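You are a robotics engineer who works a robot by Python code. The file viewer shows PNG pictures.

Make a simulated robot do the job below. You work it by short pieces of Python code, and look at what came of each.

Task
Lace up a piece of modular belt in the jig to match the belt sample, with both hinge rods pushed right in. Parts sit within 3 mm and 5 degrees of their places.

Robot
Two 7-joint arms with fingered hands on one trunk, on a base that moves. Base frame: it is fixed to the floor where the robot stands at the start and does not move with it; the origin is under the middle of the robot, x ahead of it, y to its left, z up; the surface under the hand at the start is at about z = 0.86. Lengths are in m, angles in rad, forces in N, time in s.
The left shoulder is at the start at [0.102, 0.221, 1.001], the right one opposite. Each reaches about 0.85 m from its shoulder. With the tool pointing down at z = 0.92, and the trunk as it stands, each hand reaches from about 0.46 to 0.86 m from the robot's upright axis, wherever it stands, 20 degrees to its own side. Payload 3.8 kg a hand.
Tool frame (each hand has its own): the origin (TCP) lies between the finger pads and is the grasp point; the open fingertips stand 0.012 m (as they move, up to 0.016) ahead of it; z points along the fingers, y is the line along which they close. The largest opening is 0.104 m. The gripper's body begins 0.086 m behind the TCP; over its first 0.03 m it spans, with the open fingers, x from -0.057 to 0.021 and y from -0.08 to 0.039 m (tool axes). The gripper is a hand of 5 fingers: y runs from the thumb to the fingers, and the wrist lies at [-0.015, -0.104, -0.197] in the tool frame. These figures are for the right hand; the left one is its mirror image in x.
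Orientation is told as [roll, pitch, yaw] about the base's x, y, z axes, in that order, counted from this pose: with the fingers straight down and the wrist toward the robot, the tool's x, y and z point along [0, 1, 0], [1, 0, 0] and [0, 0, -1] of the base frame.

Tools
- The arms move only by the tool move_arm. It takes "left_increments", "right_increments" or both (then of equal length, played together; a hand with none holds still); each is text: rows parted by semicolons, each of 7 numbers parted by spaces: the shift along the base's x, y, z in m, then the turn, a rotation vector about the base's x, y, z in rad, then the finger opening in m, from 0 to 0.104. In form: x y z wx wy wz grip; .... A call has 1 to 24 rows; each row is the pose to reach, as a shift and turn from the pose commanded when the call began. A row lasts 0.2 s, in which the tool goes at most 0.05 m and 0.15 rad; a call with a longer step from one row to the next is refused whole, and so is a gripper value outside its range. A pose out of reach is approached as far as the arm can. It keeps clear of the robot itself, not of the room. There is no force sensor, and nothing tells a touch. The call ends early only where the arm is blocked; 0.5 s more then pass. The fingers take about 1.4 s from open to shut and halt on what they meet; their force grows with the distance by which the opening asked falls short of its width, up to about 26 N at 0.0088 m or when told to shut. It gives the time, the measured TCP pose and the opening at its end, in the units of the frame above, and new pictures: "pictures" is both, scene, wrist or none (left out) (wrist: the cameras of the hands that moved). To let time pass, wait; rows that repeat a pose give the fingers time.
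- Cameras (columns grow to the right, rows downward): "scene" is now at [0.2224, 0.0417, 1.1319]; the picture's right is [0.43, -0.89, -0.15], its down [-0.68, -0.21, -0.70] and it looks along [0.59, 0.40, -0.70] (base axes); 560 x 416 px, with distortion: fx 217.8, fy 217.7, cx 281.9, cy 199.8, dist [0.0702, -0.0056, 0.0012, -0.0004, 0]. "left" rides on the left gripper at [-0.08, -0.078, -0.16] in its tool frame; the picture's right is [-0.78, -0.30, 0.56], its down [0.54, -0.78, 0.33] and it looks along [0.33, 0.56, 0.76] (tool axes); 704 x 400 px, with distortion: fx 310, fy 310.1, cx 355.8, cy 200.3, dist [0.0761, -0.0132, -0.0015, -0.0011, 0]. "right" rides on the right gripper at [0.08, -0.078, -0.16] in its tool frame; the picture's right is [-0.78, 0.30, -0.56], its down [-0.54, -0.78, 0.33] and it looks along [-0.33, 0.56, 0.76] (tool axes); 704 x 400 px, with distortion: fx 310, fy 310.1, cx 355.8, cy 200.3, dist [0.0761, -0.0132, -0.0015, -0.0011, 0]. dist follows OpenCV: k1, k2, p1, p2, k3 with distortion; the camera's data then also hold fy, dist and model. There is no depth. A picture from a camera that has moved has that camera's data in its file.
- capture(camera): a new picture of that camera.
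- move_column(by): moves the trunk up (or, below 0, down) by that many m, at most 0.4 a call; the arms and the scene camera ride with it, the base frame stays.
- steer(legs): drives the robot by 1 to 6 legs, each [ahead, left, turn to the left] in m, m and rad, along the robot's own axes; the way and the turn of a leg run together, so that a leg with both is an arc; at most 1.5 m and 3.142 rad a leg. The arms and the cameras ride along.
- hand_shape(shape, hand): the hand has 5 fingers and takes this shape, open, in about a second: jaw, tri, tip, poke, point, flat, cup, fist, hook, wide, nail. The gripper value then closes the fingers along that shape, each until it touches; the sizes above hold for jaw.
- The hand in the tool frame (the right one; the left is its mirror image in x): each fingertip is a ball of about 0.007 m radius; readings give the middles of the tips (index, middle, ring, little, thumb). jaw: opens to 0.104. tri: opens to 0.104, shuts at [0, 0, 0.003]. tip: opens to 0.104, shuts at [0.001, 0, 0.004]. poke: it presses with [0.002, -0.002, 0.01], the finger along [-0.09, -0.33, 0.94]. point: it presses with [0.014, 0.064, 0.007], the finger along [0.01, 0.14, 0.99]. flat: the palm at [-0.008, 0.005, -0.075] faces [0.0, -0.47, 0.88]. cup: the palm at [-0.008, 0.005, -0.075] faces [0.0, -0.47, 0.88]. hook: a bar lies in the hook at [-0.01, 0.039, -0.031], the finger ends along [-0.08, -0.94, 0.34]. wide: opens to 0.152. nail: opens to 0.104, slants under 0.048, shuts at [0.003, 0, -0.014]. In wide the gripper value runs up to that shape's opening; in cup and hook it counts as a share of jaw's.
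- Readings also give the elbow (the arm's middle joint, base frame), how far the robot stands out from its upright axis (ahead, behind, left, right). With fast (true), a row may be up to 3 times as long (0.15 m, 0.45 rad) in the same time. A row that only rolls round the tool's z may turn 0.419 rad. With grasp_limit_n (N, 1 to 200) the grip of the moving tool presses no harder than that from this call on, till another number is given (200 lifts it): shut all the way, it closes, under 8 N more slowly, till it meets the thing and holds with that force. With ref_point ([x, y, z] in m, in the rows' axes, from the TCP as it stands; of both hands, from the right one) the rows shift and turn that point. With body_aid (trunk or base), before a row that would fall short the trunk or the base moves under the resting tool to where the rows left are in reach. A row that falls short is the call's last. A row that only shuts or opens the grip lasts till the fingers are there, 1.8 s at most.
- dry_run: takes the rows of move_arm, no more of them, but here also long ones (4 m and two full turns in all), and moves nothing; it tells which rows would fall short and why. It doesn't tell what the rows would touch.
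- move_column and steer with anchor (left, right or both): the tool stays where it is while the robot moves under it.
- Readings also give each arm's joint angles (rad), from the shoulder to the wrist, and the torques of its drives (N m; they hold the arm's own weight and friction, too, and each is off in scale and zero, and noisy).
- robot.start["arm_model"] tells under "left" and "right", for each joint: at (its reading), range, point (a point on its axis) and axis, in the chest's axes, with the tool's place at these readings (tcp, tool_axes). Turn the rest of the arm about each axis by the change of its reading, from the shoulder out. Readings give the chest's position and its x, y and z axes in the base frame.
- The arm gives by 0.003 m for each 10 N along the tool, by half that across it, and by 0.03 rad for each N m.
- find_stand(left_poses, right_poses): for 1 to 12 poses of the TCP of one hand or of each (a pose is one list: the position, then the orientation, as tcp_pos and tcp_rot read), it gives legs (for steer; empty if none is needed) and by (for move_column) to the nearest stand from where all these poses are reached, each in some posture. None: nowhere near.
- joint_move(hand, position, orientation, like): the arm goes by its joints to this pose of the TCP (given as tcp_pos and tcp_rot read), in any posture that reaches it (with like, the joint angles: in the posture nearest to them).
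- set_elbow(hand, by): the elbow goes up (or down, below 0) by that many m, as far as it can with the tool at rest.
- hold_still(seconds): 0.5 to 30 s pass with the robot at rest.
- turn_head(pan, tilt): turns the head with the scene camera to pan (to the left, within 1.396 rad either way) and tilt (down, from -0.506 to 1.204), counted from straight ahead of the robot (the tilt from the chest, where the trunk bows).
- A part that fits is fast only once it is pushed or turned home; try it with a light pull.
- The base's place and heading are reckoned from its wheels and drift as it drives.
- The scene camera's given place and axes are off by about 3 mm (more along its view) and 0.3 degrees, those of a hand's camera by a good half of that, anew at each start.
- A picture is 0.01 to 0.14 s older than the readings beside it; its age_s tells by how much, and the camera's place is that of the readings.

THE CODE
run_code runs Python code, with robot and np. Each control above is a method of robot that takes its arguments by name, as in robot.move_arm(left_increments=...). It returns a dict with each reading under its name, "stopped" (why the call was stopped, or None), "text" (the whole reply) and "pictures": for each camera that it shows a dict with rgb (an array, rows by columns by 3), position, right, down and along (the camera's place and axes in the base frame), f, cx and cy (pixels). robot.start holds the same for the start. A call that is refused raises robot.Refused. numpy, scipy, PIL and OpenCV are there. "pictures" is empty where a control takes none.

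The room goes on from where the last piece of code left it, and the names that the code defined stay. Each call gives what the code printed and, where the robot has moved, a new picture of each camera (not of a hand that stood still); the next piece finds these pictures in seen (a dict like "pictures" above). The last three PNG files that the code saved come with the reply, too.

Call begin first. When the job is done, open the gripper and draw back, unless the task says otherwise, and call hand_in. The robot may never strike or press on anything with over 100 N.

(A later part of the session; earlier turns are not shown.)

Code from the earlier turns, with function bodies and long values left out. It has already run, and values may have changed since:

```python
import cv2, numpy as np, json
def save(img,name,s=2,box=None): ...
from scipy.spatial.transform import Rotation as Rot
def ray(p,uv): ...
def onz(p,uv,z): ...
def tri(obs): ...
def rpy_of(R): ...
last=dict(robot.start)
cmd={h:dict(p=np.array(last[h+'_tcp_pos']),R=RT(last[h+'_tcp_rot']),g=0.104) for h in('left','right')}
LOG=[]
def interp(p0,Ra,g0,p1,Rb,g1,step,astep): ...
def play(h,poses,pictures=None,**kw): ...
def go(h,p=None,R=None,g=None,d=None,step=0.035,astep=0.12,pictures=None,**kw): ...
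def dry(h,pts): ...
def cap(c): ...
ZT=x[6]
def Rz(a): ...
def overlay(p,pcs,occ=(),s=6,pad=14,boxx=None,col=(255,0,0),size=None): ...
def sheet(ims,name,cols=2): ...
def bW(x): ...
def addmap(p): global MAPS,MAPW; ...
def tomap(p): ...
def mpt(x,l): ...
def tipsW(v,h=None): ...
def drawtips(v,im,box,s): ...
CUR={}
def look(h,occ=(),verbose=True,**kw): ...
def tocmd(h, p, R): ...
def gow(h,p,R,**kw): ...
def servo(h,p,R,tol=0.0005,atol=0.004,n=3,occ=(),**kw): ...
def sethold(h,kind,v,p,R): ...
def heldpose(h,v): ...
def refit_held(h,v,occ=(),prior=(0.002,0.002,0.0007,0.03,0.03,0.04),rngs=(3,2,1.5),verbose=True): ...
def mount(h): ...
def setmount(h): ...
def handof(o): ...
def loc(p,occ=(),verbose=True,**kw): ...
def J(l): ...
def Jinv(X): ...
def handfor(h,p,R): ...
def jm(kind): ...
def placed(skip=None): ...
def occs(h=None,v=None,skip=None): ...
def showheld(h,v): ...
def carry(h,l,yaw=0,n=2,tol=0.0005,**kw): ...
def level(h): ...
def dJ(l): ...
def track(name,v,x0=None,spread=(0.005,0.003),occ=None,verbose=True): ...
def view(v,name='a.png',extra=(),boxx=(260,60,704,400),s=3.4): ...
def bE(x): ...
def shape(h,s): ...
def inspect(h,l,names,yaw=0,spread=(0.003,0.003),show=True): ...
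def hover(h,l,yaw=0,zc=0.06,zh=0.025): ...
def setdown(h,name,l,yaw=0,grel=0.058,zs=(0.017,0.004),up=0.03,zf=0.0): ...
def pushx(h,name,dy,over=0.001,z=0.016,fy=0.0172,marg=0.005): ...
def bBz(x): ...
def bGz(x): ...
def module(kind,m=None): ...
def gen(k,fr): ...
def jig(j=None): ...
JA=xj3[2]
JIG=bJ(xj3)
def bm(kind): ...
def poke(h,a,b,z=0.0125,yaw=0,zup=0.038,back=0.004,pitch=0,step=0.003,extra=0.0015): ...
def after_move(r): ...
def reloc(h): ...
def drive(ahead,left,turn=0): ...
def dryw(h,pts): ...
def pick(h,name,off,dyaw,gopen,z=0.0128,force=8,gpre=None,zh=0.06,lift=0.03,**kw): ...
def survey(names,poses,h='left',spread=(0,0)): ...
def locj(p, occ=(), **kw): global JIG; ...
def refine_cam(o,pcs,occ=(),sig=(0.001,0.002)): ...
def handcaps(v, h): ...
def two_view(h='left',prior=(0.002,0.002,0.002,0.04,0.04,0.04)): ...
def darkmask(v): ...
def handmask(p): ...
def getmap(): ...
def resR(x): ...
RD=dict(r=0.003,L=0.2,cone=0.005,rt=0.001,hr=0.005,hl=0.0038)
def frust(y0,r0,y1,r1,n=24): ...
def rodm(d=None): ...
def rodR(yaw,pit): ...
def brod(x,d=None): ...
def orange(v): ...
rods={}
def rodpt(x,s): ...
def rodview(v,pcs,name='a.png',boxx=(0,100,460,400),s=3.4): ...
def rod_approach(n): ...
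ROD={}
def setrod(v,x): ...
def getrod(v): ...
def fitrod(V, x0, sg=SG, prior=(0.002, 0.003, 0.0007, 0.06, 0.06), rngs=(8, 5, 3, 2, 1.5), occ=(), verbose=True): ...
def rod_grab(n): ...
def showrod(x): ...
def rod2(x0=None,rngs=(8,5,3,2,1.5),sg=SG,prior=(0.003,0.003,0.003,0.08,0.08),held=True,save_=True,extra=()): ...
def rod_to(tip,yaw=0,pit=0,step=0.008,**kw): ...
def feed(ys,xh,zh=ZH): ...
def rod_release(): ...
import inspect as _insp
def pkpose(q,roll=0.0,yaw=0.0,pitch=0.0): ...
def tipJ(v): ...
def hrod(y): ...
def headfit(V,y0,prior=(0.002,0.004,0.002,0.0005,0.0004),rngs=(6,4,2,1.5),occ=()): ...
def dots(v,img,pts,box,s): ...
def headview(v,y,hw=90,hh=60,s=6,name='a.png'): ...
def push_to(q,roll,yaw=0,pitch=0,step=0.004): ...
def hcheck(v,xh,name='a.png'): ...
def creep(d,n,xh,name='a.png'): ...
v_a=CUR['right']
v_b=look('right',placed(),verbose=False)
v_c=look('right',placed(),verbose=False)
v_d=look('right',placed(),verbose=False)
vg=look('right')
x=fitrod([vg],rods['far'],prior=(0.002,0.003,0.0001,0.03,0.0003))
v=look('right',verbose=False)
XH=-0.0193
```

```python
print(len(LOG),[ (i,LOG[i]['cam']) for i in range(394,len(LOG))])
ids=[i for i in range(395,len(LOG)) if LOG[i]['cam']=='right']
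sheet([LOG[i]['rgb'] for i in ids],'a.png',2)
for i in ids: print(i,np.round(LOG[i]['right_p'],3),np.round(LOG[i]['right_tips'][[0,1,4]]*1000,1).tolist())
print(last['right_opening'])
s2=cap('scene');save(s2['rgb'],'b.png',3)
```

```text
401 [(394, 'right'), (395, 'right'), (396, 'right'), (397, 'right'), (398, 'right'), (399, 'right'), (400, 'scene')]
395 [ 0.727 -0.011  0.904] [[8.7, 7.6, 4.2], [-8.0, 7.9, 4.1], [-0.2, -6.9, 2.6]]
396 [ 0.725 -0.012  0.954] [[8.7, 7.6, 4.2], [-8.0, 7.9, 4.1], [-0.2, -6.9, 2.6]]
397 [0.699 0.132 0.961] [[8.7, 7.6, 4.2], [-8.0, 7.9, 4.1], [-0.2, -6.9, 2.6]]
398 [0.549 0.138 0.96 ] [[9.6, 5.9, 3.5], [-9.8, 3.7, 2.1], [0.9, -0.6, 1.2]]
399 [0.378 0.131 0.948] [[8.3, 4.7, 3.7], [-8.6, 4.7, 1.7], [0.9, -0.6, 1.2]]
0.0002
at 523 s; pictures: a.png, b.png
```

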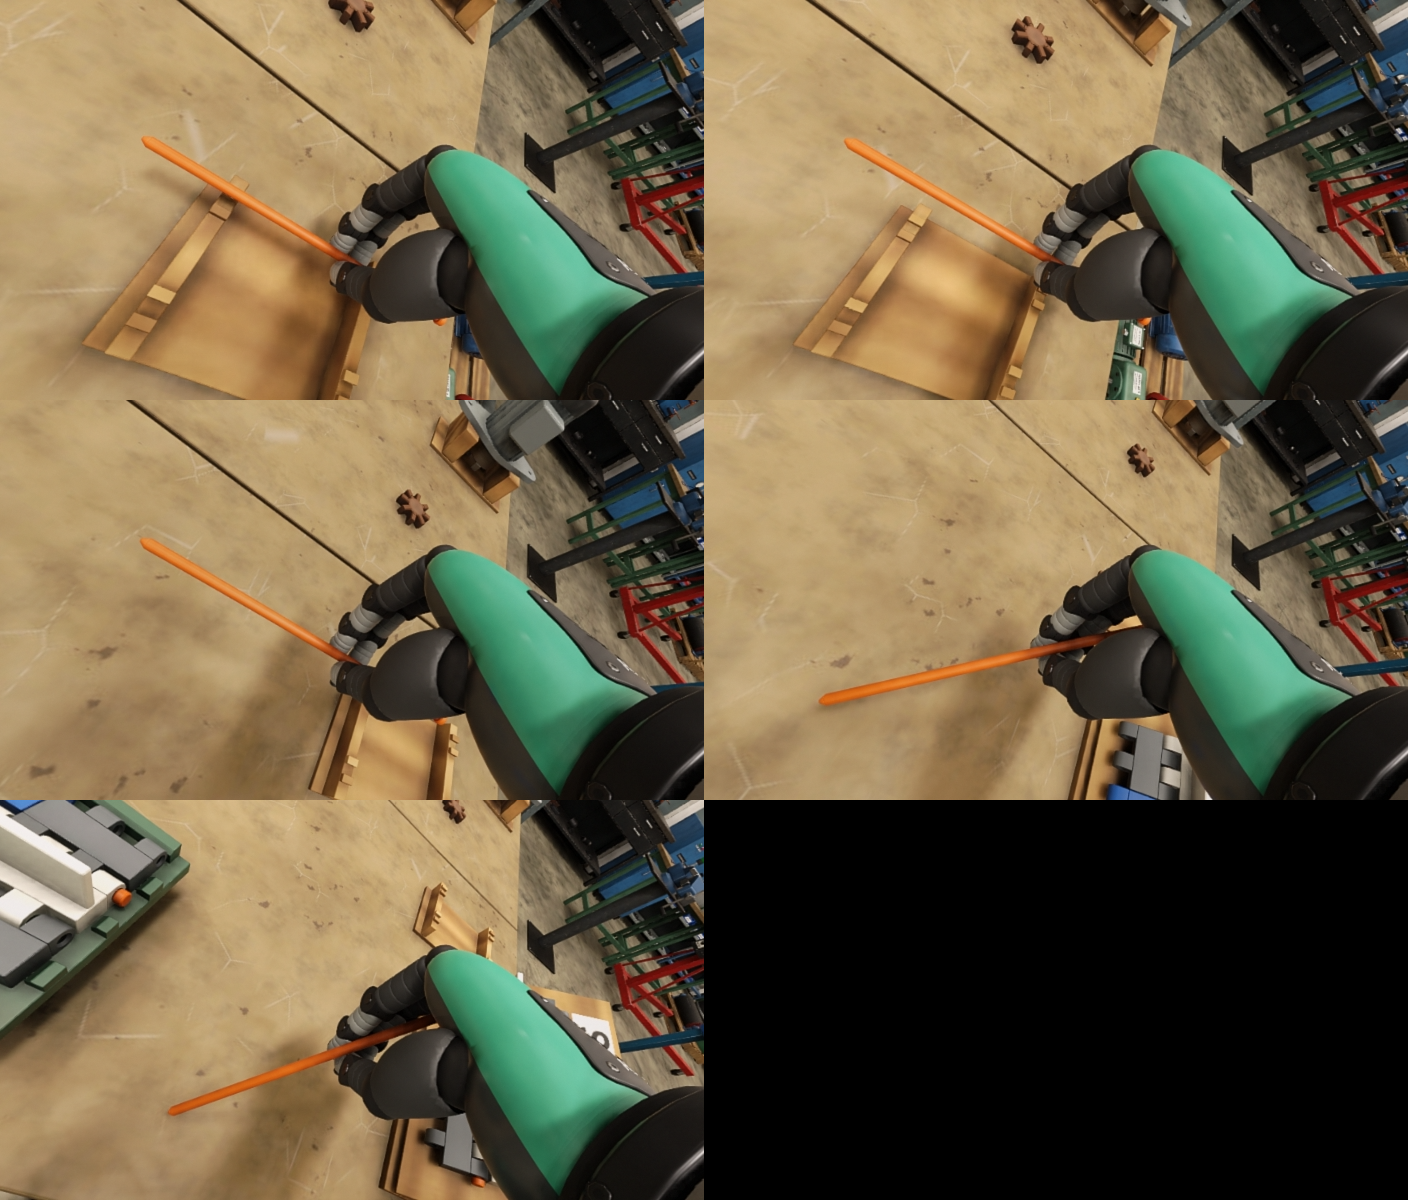

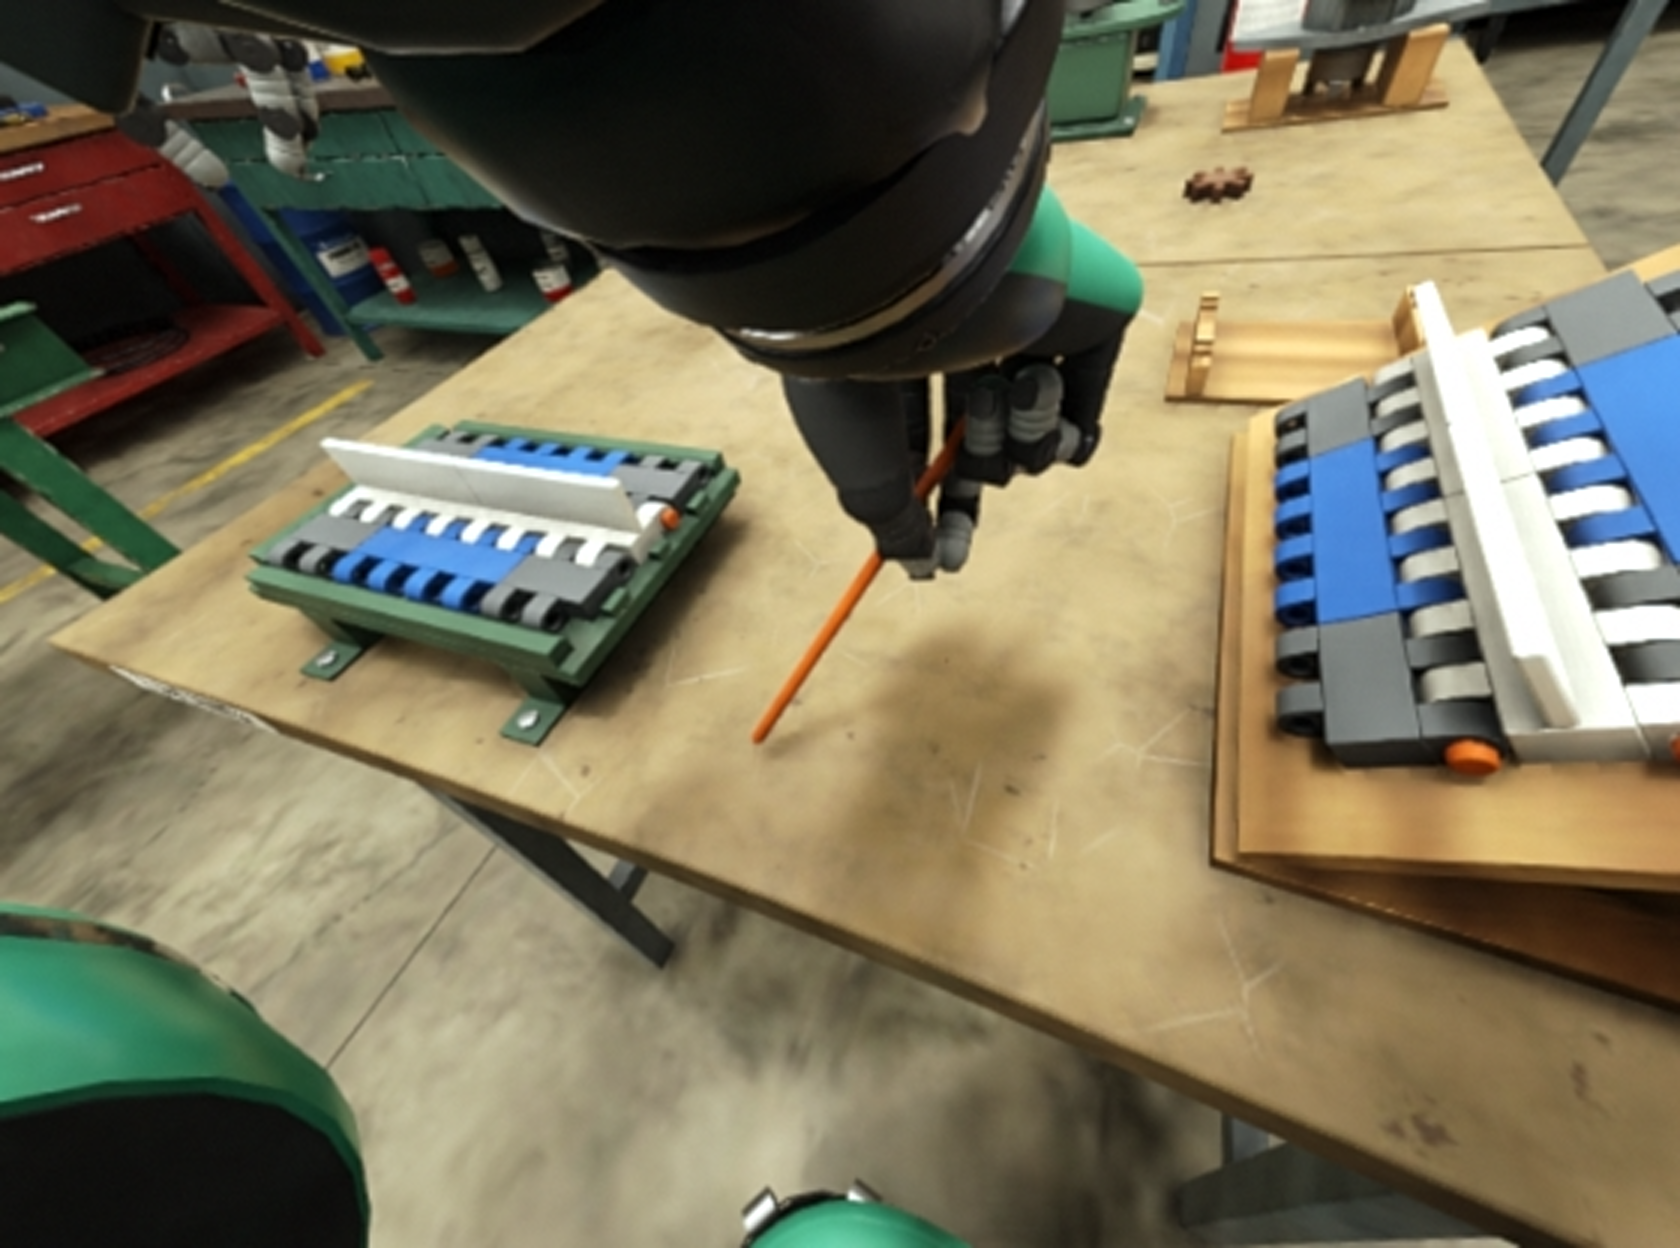

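```python
v=CUR['right'];hc=handcaps(v,'right')
sc=loc(LOG[400],placed()+hc,sig=(0.004,0.006),verbose=True);sc=refine_cam(sc,JIG+placed(),hc)
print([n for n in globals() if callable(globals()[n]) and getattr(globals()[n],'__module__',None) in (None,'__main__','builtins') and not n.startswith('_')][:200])
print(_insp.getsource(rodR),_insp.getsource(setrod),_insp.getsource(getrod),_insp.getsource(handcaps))
save(v['rgb'],'a.png',5,box=(150,170,470,340));save(sc['rgb'],'b.png',8,box=(235,110,385,260))
```

```text
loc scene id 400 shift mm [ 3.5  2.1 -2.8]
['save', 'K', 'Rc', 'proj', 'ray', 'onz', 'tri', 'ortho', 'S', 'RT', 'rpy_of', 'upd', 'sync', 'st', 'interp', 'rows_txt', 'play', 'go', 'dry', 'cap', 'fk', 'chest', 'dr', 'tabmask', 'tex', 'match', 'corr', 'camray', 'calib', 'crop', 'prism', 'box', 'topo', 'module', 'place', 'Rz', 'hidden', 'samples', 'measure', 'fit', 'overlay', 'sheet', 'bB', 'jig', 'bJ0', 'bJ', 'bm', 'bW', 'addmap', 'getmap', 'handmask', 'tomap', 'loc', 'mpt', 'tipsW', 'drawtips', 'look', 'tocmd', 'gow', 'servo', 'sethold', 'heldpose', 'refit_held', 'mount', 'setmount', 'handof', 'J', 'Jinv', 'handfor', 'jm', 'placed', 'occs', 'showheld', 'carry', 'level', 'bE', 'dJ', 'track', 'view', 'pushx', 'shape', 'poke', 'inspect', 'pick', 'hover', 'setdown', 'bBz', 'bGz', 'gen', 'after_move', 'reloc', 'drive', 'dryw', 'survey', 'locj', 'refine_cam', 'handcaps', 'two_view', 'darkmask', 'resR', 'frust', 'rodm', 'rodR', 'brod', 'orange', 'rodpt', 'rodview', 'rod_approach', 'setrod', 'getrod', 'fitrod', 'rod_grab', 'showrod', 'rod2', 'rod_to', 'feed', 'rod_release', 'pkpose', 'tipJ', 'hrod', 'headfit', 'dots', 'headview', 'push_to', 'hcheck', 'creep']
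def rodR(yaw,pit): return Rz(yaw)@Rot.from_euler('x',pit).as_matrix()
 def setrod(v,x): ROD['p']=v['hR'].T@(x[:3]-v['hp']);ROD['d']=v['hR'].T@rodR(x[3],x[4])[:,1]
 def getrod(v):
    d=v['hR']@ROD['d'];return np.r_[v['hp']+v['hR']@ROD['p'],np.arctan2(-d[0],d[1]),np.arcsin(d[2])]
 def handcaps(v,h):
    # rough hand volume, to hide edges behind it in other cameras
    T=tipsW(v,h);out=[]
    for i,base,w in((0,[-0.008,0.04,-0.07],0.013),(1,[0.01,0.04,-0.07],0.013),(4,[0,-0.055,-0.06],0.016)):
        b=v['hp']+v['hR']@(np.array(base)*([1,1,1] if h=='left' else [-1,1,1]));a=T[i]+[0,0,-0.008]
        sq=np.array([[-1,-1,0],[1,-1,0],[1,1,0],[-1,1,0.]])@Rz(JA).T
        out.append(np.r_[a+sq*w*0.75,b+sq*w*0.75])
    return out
at 523 s; pictures: a.png, b.png
```

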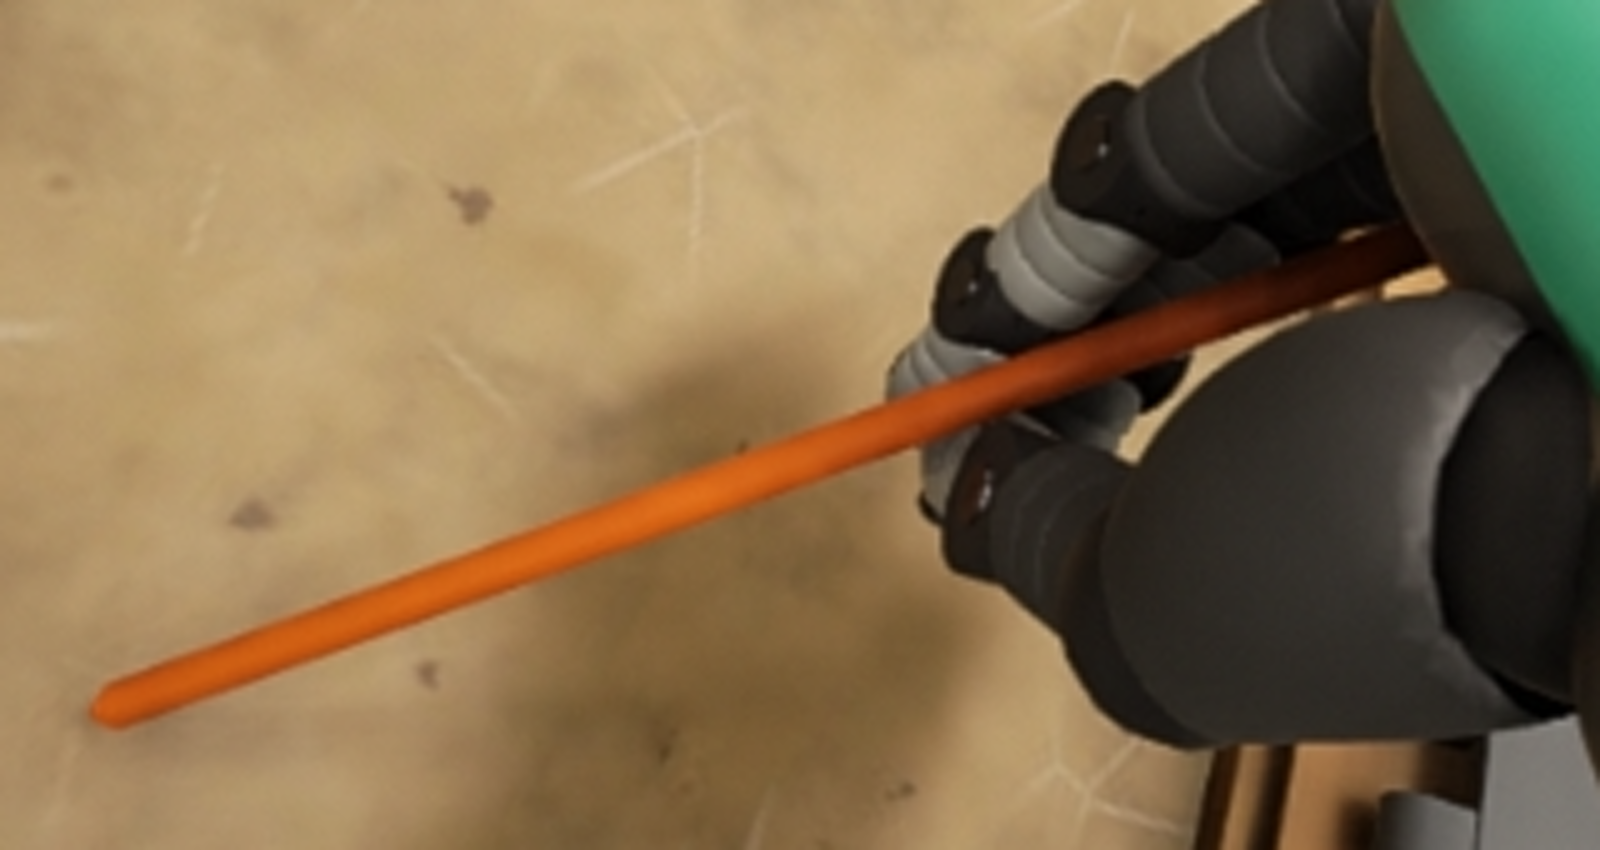

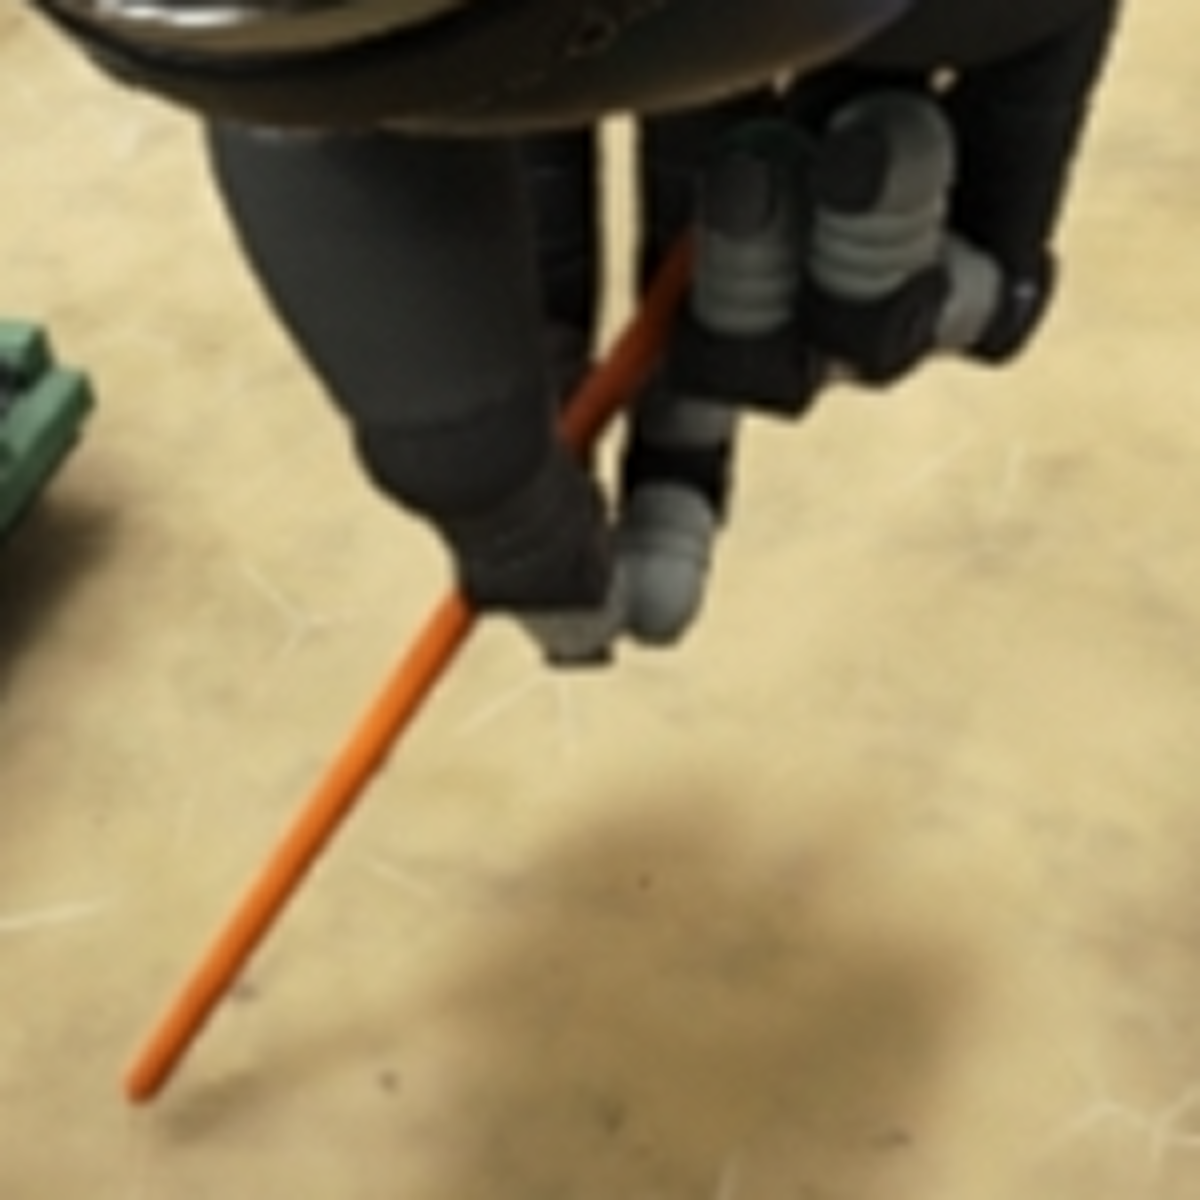

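```python
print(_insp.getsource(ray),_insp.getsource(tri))
def pl(p,a,b):
    ra=ray(p,*a);rb=ray(p,*b);return ra,rb
W=lambda a,b:(150+(a+.5)/5-.5,170+(b+.5)/5-.5);Sx=lambda a,b:(235+(a+.5)/8-.5,110+(b+.5)/8-.5)
try:
    r1,r2=pl(v,W(92,712),W(1400,252));r3,r4=pl(sc,Sx(135,1095),Sx(680,270))
    print(r1,r3)
except Exception as e: print(e)
```

```text
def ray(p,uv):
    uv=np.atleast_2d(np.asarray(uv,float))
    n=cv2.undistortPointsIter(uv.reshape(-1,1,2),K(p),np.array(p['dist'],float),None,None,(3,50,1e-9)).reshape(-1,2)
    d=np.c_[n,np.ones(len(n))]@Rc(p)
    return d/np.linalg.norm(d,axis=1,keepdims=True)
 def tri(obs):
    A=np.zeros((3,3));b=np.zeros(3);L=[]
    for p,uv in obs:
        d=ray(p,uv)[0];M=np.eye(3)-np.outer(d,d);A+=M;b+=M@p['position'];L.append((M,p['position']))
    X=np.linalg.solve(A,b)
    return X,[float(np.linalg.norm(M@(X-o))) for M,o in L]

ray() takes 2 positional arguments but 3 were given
at 523 s; pictures: none, as the robot has not moved
```

```python
r1,r2=ray(v,[W(92,712),W(1400,252)]);r3,r4=ray(sc,[Sx(135,1095),Sx(680,270)])
n1=np.cross(r1,r2);n2=np.cross(r3,r4);d=np.cross(n1,n2);d/=np.linalg.norm(d);d*=-np.sign(d[2])
print('angle between planes',np.degrees(np.arccos(abs(n1@n2)/np.linalg.norm(n1)/np.linalg.norm(n2))))
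T,e=tri([(v,W(92,712)),(sc,Sx(135,1095))]);print(T,e,d)
x0=np.r_[T-d*RD['L'],np.arctan2(-d[0],d[1]),np.arcsin(d[2])]
x=fitrod([v,sc],x0,sg=0.15,prior=(0.003,0.003,0.003,0.05,0.05),rngs=(4,3,2,1.5))
setrod(v,x);print(x,'tip',rodpt(x,RD['L']),ROD)
for s in np.arange(0,0.21,0.02): print(round(s,2),np.round((ROD['p']+ROD['d']*s)*1000,1))
print(np.round(v['right_tips']*1000,1))
sheet([overlay(v,brod(x),boxx=(150,170,470,340),s=3.5,col=(0,255,0)),overlay(sc,brod(x),boxx=(235,110,385,260),s=5,col=(0,255,0))],'a.png',1)
```

```text
angle between planes 47.41702971148484
[0.3228 0.1911 0.8704] [0.0005148745884480829, 0.0005148745884479603] [-0.4782  0.4518 -0.7532]
fit n 400 med px 0.26 inl 0.90 x [-0.49  0.29 -1.58  4.76 -0.57] sd [0.2  0.19 0.42 1.87 2.7 ]
[ 0.4189  0.1007  1.0206  0.8185 -0.8534] tip [0.3222 0.1912 0.8688] {'p': array([-0.0304,  0.0392, -0.0703]), 'd': array([ 0.4774, -0.4573,  0.7504])}
0.0 [-30.4  39.2 -70.3]
0.02 [-20.9  30.1 -55.3]
0.04 [-11.3  20.9 -40.3]
0.06 [ -1.8  11.8 -25.3]
0.08 [  7.8   2.7 -10.3]
0.1 [17.3 -6.5  4.7]
0.12 [ 26.9 -15.6  19.7]
0.14 [ 36.4 -24.8  34.7]
0.16 [ 46.  -33.9  49.7]
0.18 [ 55.5 -43.1  64.7]
0.2 [ 65.1 -52.2  79.8]
[[  8.3   4.7   3.7]
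 [ -8.6   4.7   1.7]
 [-24.7  -4.  -65.5]
 [-36.9  -4.6 -69.8]
 [  0.9  -0.6   1.2]]
at 523 s; pictures: a.png
```

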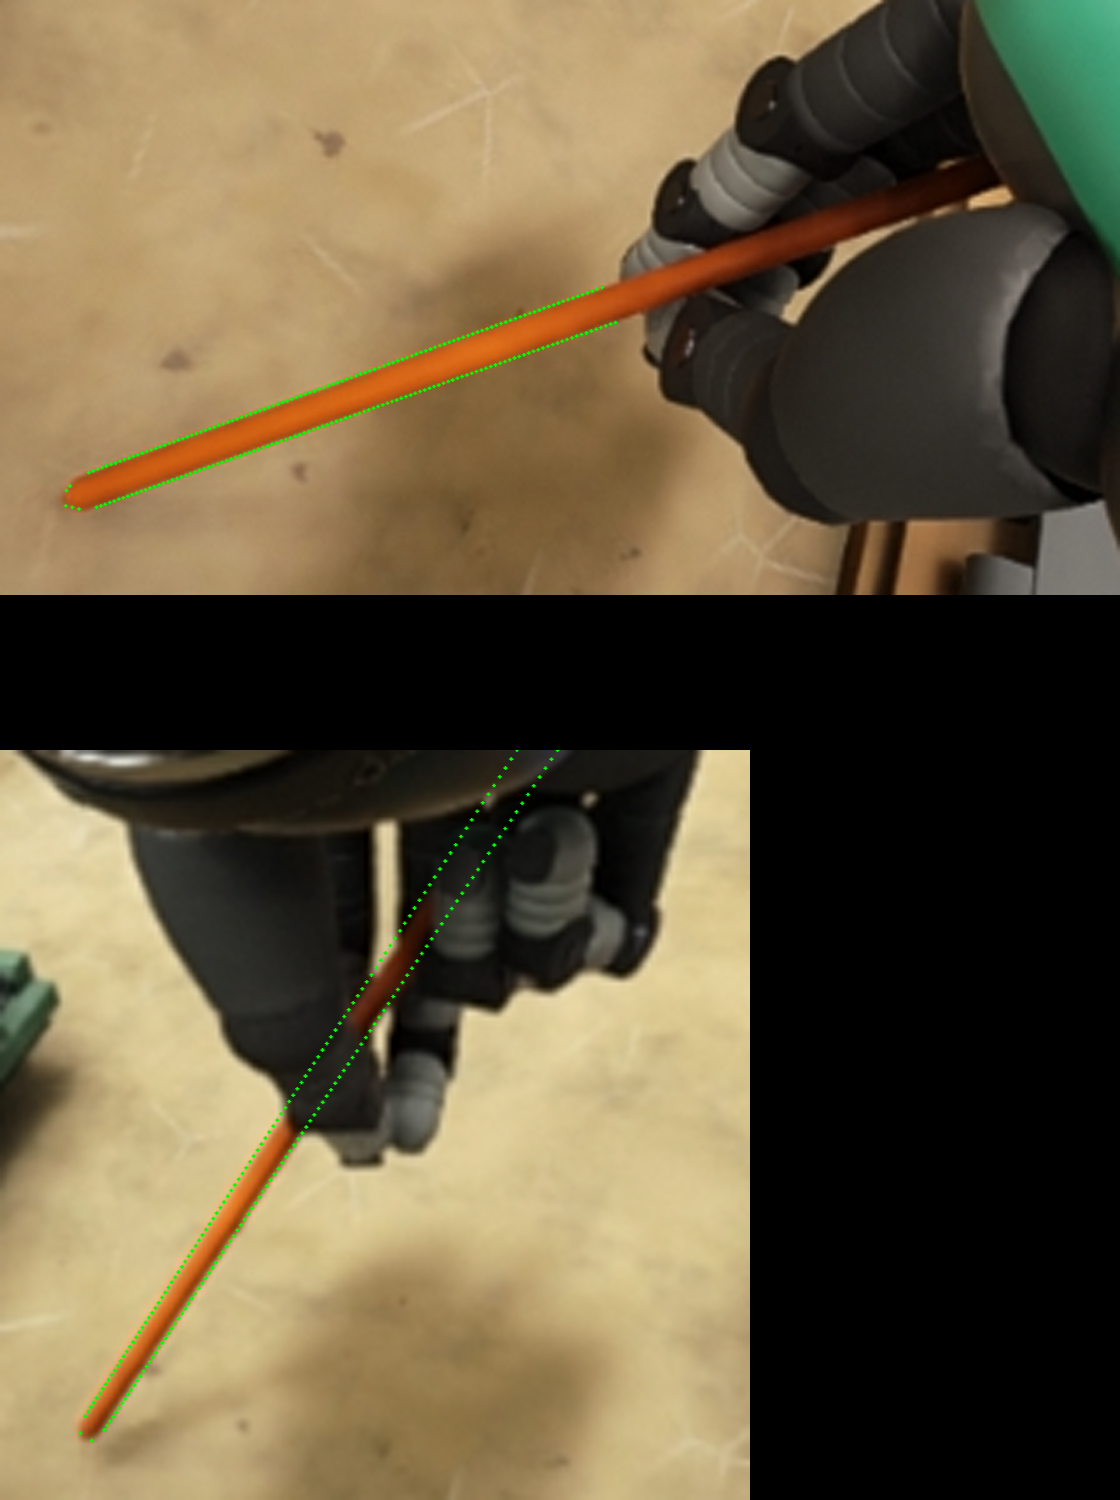

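```python
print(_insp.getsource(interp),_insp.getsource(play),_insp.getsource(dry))
Rrel=rodR(x[3],x[4]).T@v['hR'];SF=0.088;fp=ROD['p']+ROD['d']*SF
def penpose(P,yaw,pit,roll=0):
    R=rodR(yaw,pit)@Rot.from_euler('y',roll).as_matrix()@Rrel;return np.array(P)-R@fp,R
P0=rodpt(x,SF);print(P0,Jinv(P0))
P1=J([XH,-0.245,0.045])
path=[penpose(P0+(P1-P0)*t,x[3]+(JA-x[3])*t,x[4]*(1-t)) for t in np.linspace(0.1,1,10)]
print(dryw('right',path))
for roll in (0,0.2,-0.2,0.4,-0.4):
    pp=[penpose(J([XH,y_,z_]),JA,0,roll) for y_,z_ in ((-0.245,0.045),(-0.235,0.0072),(-0.14,0.0072))]
    p,R=pp[1]
    pts=np.array([[-0.027,0.045,-0.035],[-0.045,0.04,-0.04],[-0.058,0.041,-0.09],[-0.009,0.045,-0.035],[-0.015,-0.104,-0.197],[0.08,-0.078,-0.16],[0,0,0.011]])
    print(roll,dryw('right',pp),np.round(rpy_of(R),2));print(np.round(Jinv(p+pts@R.T)*1000).tolist())
```

```text
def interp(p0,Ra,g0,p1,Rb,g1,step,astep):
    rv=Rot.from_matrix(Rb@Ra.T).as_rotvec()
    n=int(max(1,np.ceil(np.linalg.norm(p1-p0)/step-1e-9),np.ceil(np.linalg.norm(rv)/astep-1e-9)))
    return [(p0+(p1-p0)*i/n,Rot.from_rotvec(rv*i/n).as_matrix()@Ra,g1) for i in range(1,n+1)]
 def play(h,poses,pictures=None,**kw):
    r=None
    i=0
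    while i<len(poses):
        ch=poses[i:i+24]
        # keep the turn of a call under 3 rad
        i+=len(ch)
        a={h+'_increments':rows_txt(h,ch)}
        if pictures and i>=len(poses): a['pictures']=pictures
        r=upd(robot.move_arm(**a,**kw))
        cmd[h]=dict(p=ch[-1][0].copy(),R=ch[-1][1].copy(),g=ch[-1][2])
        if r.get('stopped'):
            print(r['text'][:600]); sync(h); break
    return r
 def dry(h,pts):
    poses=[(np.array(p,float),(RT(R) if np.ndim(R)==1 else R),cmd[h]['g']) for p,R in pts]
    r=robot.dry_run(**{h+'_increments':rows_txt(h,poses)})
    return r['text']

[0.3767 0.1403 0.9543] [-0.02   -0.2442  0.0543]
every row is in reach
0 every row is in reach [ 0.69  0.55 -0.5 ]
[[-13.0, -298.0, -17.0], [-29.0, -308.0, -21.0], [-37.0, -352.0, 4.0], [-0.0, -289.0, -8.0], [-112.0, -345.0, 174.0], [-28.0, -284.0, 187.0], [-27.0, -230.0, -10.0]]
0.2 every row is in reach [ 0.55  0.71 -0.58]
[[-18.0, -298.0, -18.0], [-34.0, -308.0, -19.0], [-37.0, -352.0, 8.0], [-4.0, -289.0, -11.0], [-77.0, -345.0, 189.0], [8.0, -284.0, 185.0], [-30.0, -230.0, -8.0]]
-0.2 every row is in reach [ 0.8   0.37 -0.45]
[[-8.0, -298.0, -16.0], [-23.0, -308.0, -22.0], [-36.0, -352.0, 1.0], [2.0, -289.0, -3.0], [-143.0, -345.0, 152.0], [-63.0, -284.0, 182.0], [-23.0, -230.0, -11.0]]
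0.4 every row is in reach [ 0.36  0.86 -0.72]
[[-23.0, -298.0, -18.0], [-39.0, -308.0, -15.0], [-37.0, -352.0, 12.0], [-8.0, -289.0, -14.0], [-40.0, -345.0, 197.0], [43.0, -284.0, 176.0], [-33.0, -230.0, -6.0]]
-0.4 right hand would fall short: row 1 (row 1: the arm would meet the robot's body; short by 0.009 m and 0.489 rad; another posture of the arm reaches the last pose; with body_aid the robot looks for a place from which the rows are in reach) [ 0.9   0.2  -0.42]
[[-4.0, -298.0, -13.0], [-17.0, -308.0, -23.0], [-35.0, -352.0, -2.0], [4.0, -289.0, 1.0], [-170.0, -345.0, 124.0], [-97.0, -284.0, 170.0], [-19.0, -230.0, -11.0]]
at 523 s; pictures: scene
```

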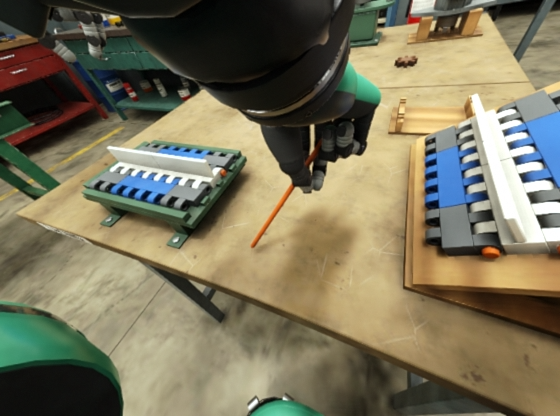

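```python
for uv in [(404.5,287),(410,146),(412,285),(417,140)]:
    print(uv,np.round(Jinv(onz(sc,uv,ZT+0.005))*1000,0))
save(sc['rgb'],'a.png',5,box=(380,80,560,320))
save(LOG[399]['rgb'],'b.png',5,box=(360,290,520,400))
```

```text
(404.5, 287) [[ -61. -368.  -36.]]
(410, 146) [[ 197. -367.  -36.]]
(412, 285) [[ -57. -374.  -36.]]
(417, 140) [[ 216. -377.  -36.]]
at 523 s; pictures: a.png, b.png
```

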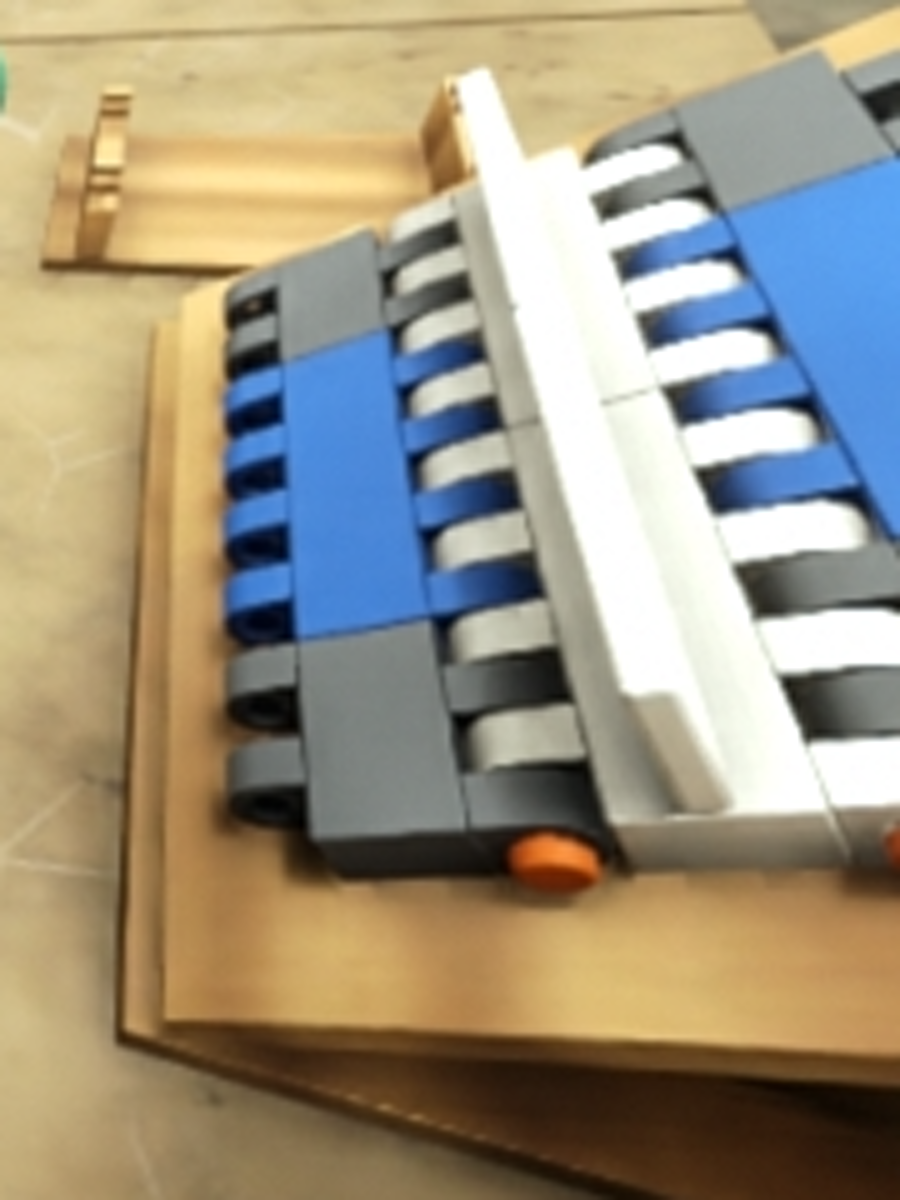

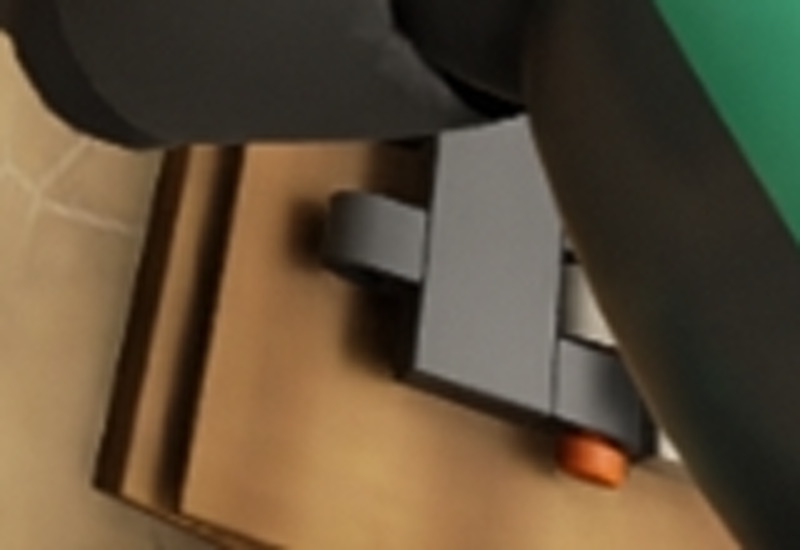

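```python
P1=J([XH,-0.232,0.045]);xs=x.copy()
def pen_path(t0,t1,n):
    u=np.linspace(0,1,n+1)[1:];u=u*u*(3-2*u)*0.6+0.4*u
    out=[]
    for t in t0+(t1-t0)*u:
        p,R=penpose(P0+(P1-P0)*t,xs[3]+(JA-xs[3])*t,xs[4]*(1-t));pc,Rc_=tocmd('right',p,R);out.append((pc,Rc_,cmd['right']['g']))
    return out
play('right',pen_path(0,0.5,14))
def penfit(name='a.png',prior=(0.002,0.002,0.002,0.04,0.04),rngs=(6,4,2,1.5),extra=()):
    v=look('right',placed(),verbose=False);x0=getrod(v)
    sc=loc(cap('scene'),placed(),sig=(0.004,0.006),verbose=False);sc=refine_cam(sc,JIG+placed(),brod(x0))
    x=fitrod([v,sc]+list(extra),x0,sg=SF,prior=prior,rngs=rngs,occ=placed()+JIG)
    old=dict(ROD);setrod(v,x);showrod(x);print(' in hand: fulcrum shift',np.round((ROD['p']+ROD['d']*SF-old['p']-old['d']*SF)*1000,1),'tip shift',np.round((ROD['p']+ROD['d']*0.2-old['p']-old['d']*0.2)*1000,1))
    sheet([overlay(v,brod(x),occ=JIG+placed(),boxx=(40,160,460,400),s=3,col=(0,255,0)),overlay(sc,brod(x),occ=placed()+JIG,boxx=(130,100,430,260),s=4.2,col=(0,255,0))],name,1)
    penfit.sc=sc;return x
x=penfit()
```

```text
fit n 400 med px 0.14 inl 0.92 x [ 0.1  -0.31  0.38 -0.8   6.75] sd [0.15 0.27 0.19 0.94 2.69]
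 rod head [  10.5 -313.3   85.7] tip [ -58.1 -142.4    3.9] yaw 0.3817 pitch -0.4176
 in hand: fulcrum shift [-0.1  0.1 -0.5] tip shift [ 0.3 -0.3 -1. ]
at 526 s; pictures: scene, right, a.png
```

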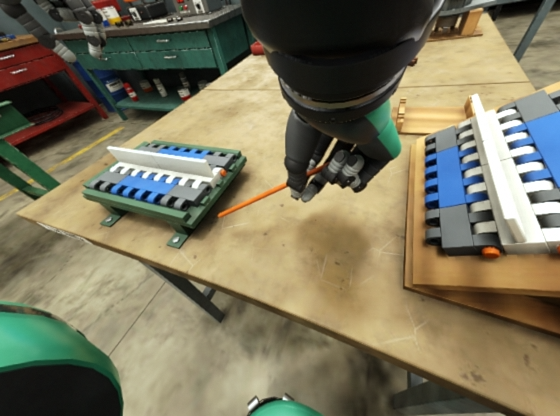

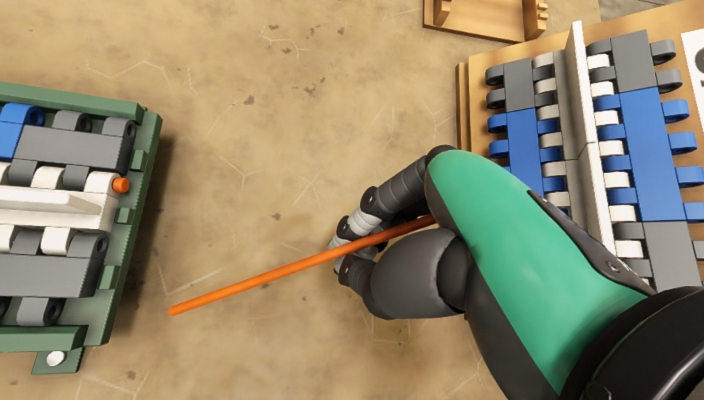

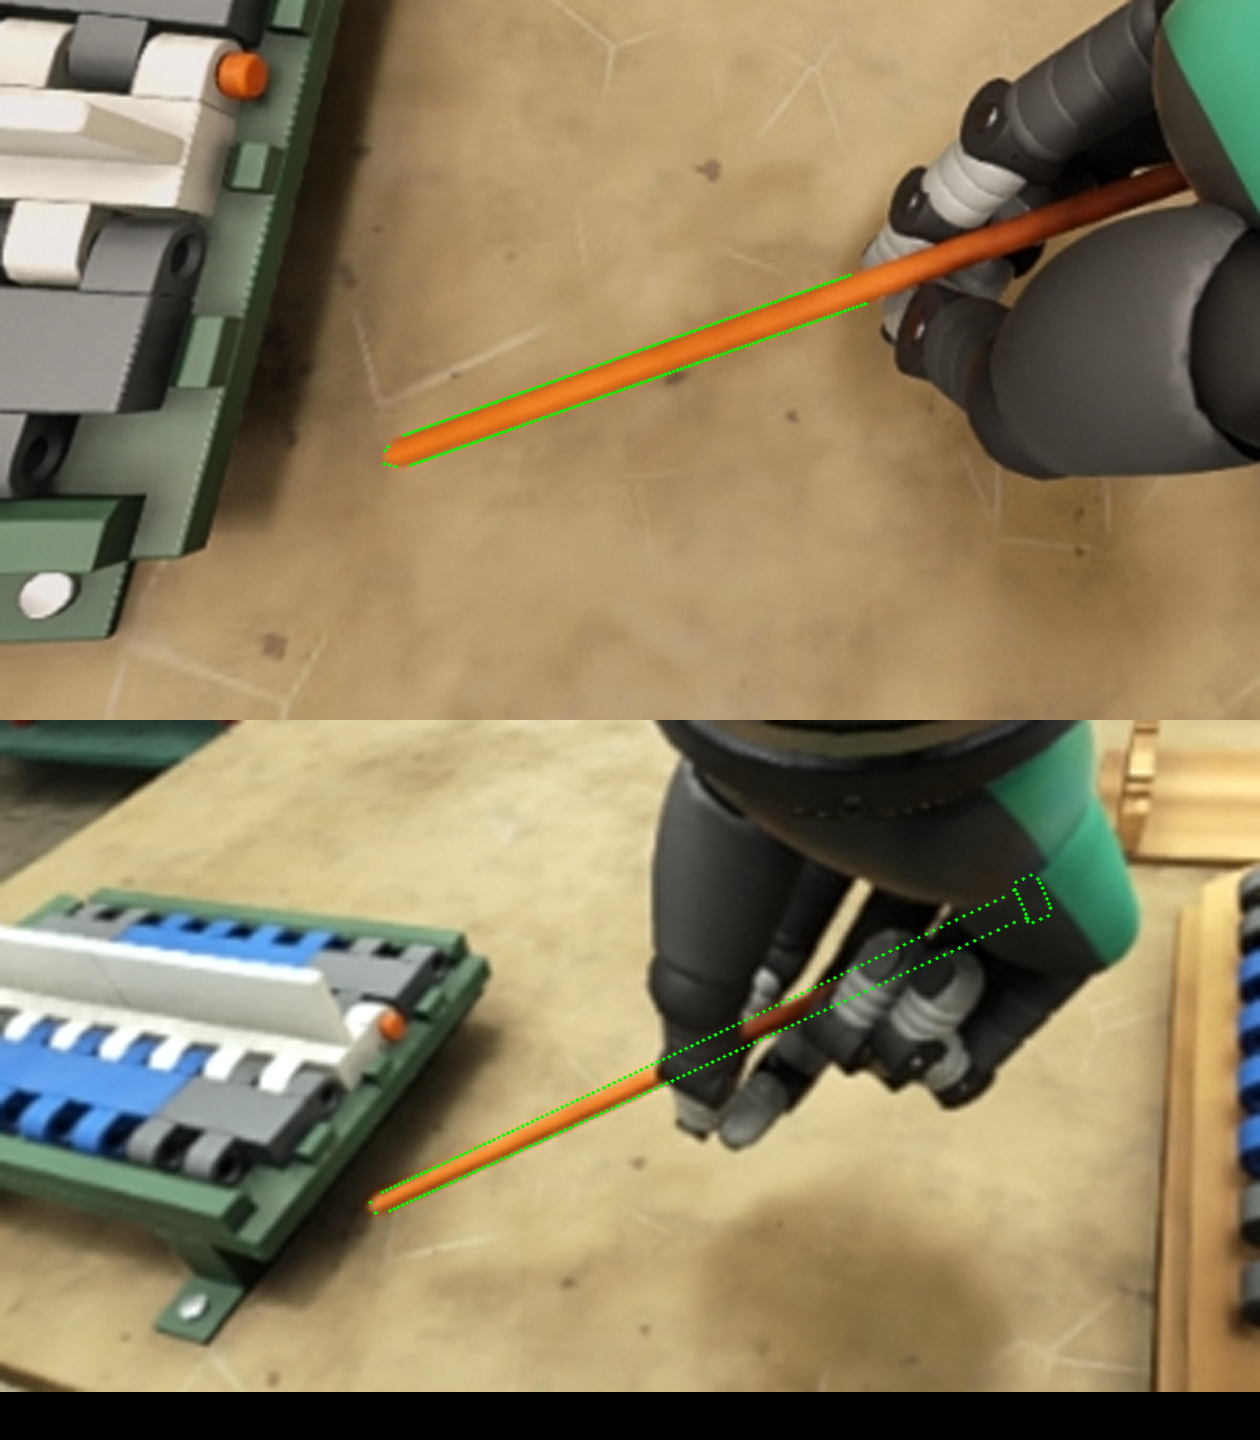

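```python
play('right',pen_path(0.5,1.0,14));x=penfit()
```

```text
fit n 390 med px 0.24 inl 0.71 x [ -0.29   2.7    0.23  -7.64 -20.44] sd [0.07 0.51 0.15 1.24 3.15]
 rod head [ -20.  -317.9   45.8] tip [ -18.5 -116.4   43.1] yaw -0.0073 pitch -0.0136
 in hand: fulcrum shift [ 1.3 -1.4  1.9] tip shift [0.7 0.4 3.4]
at 530 s; pictures: scene, right, a.png
```

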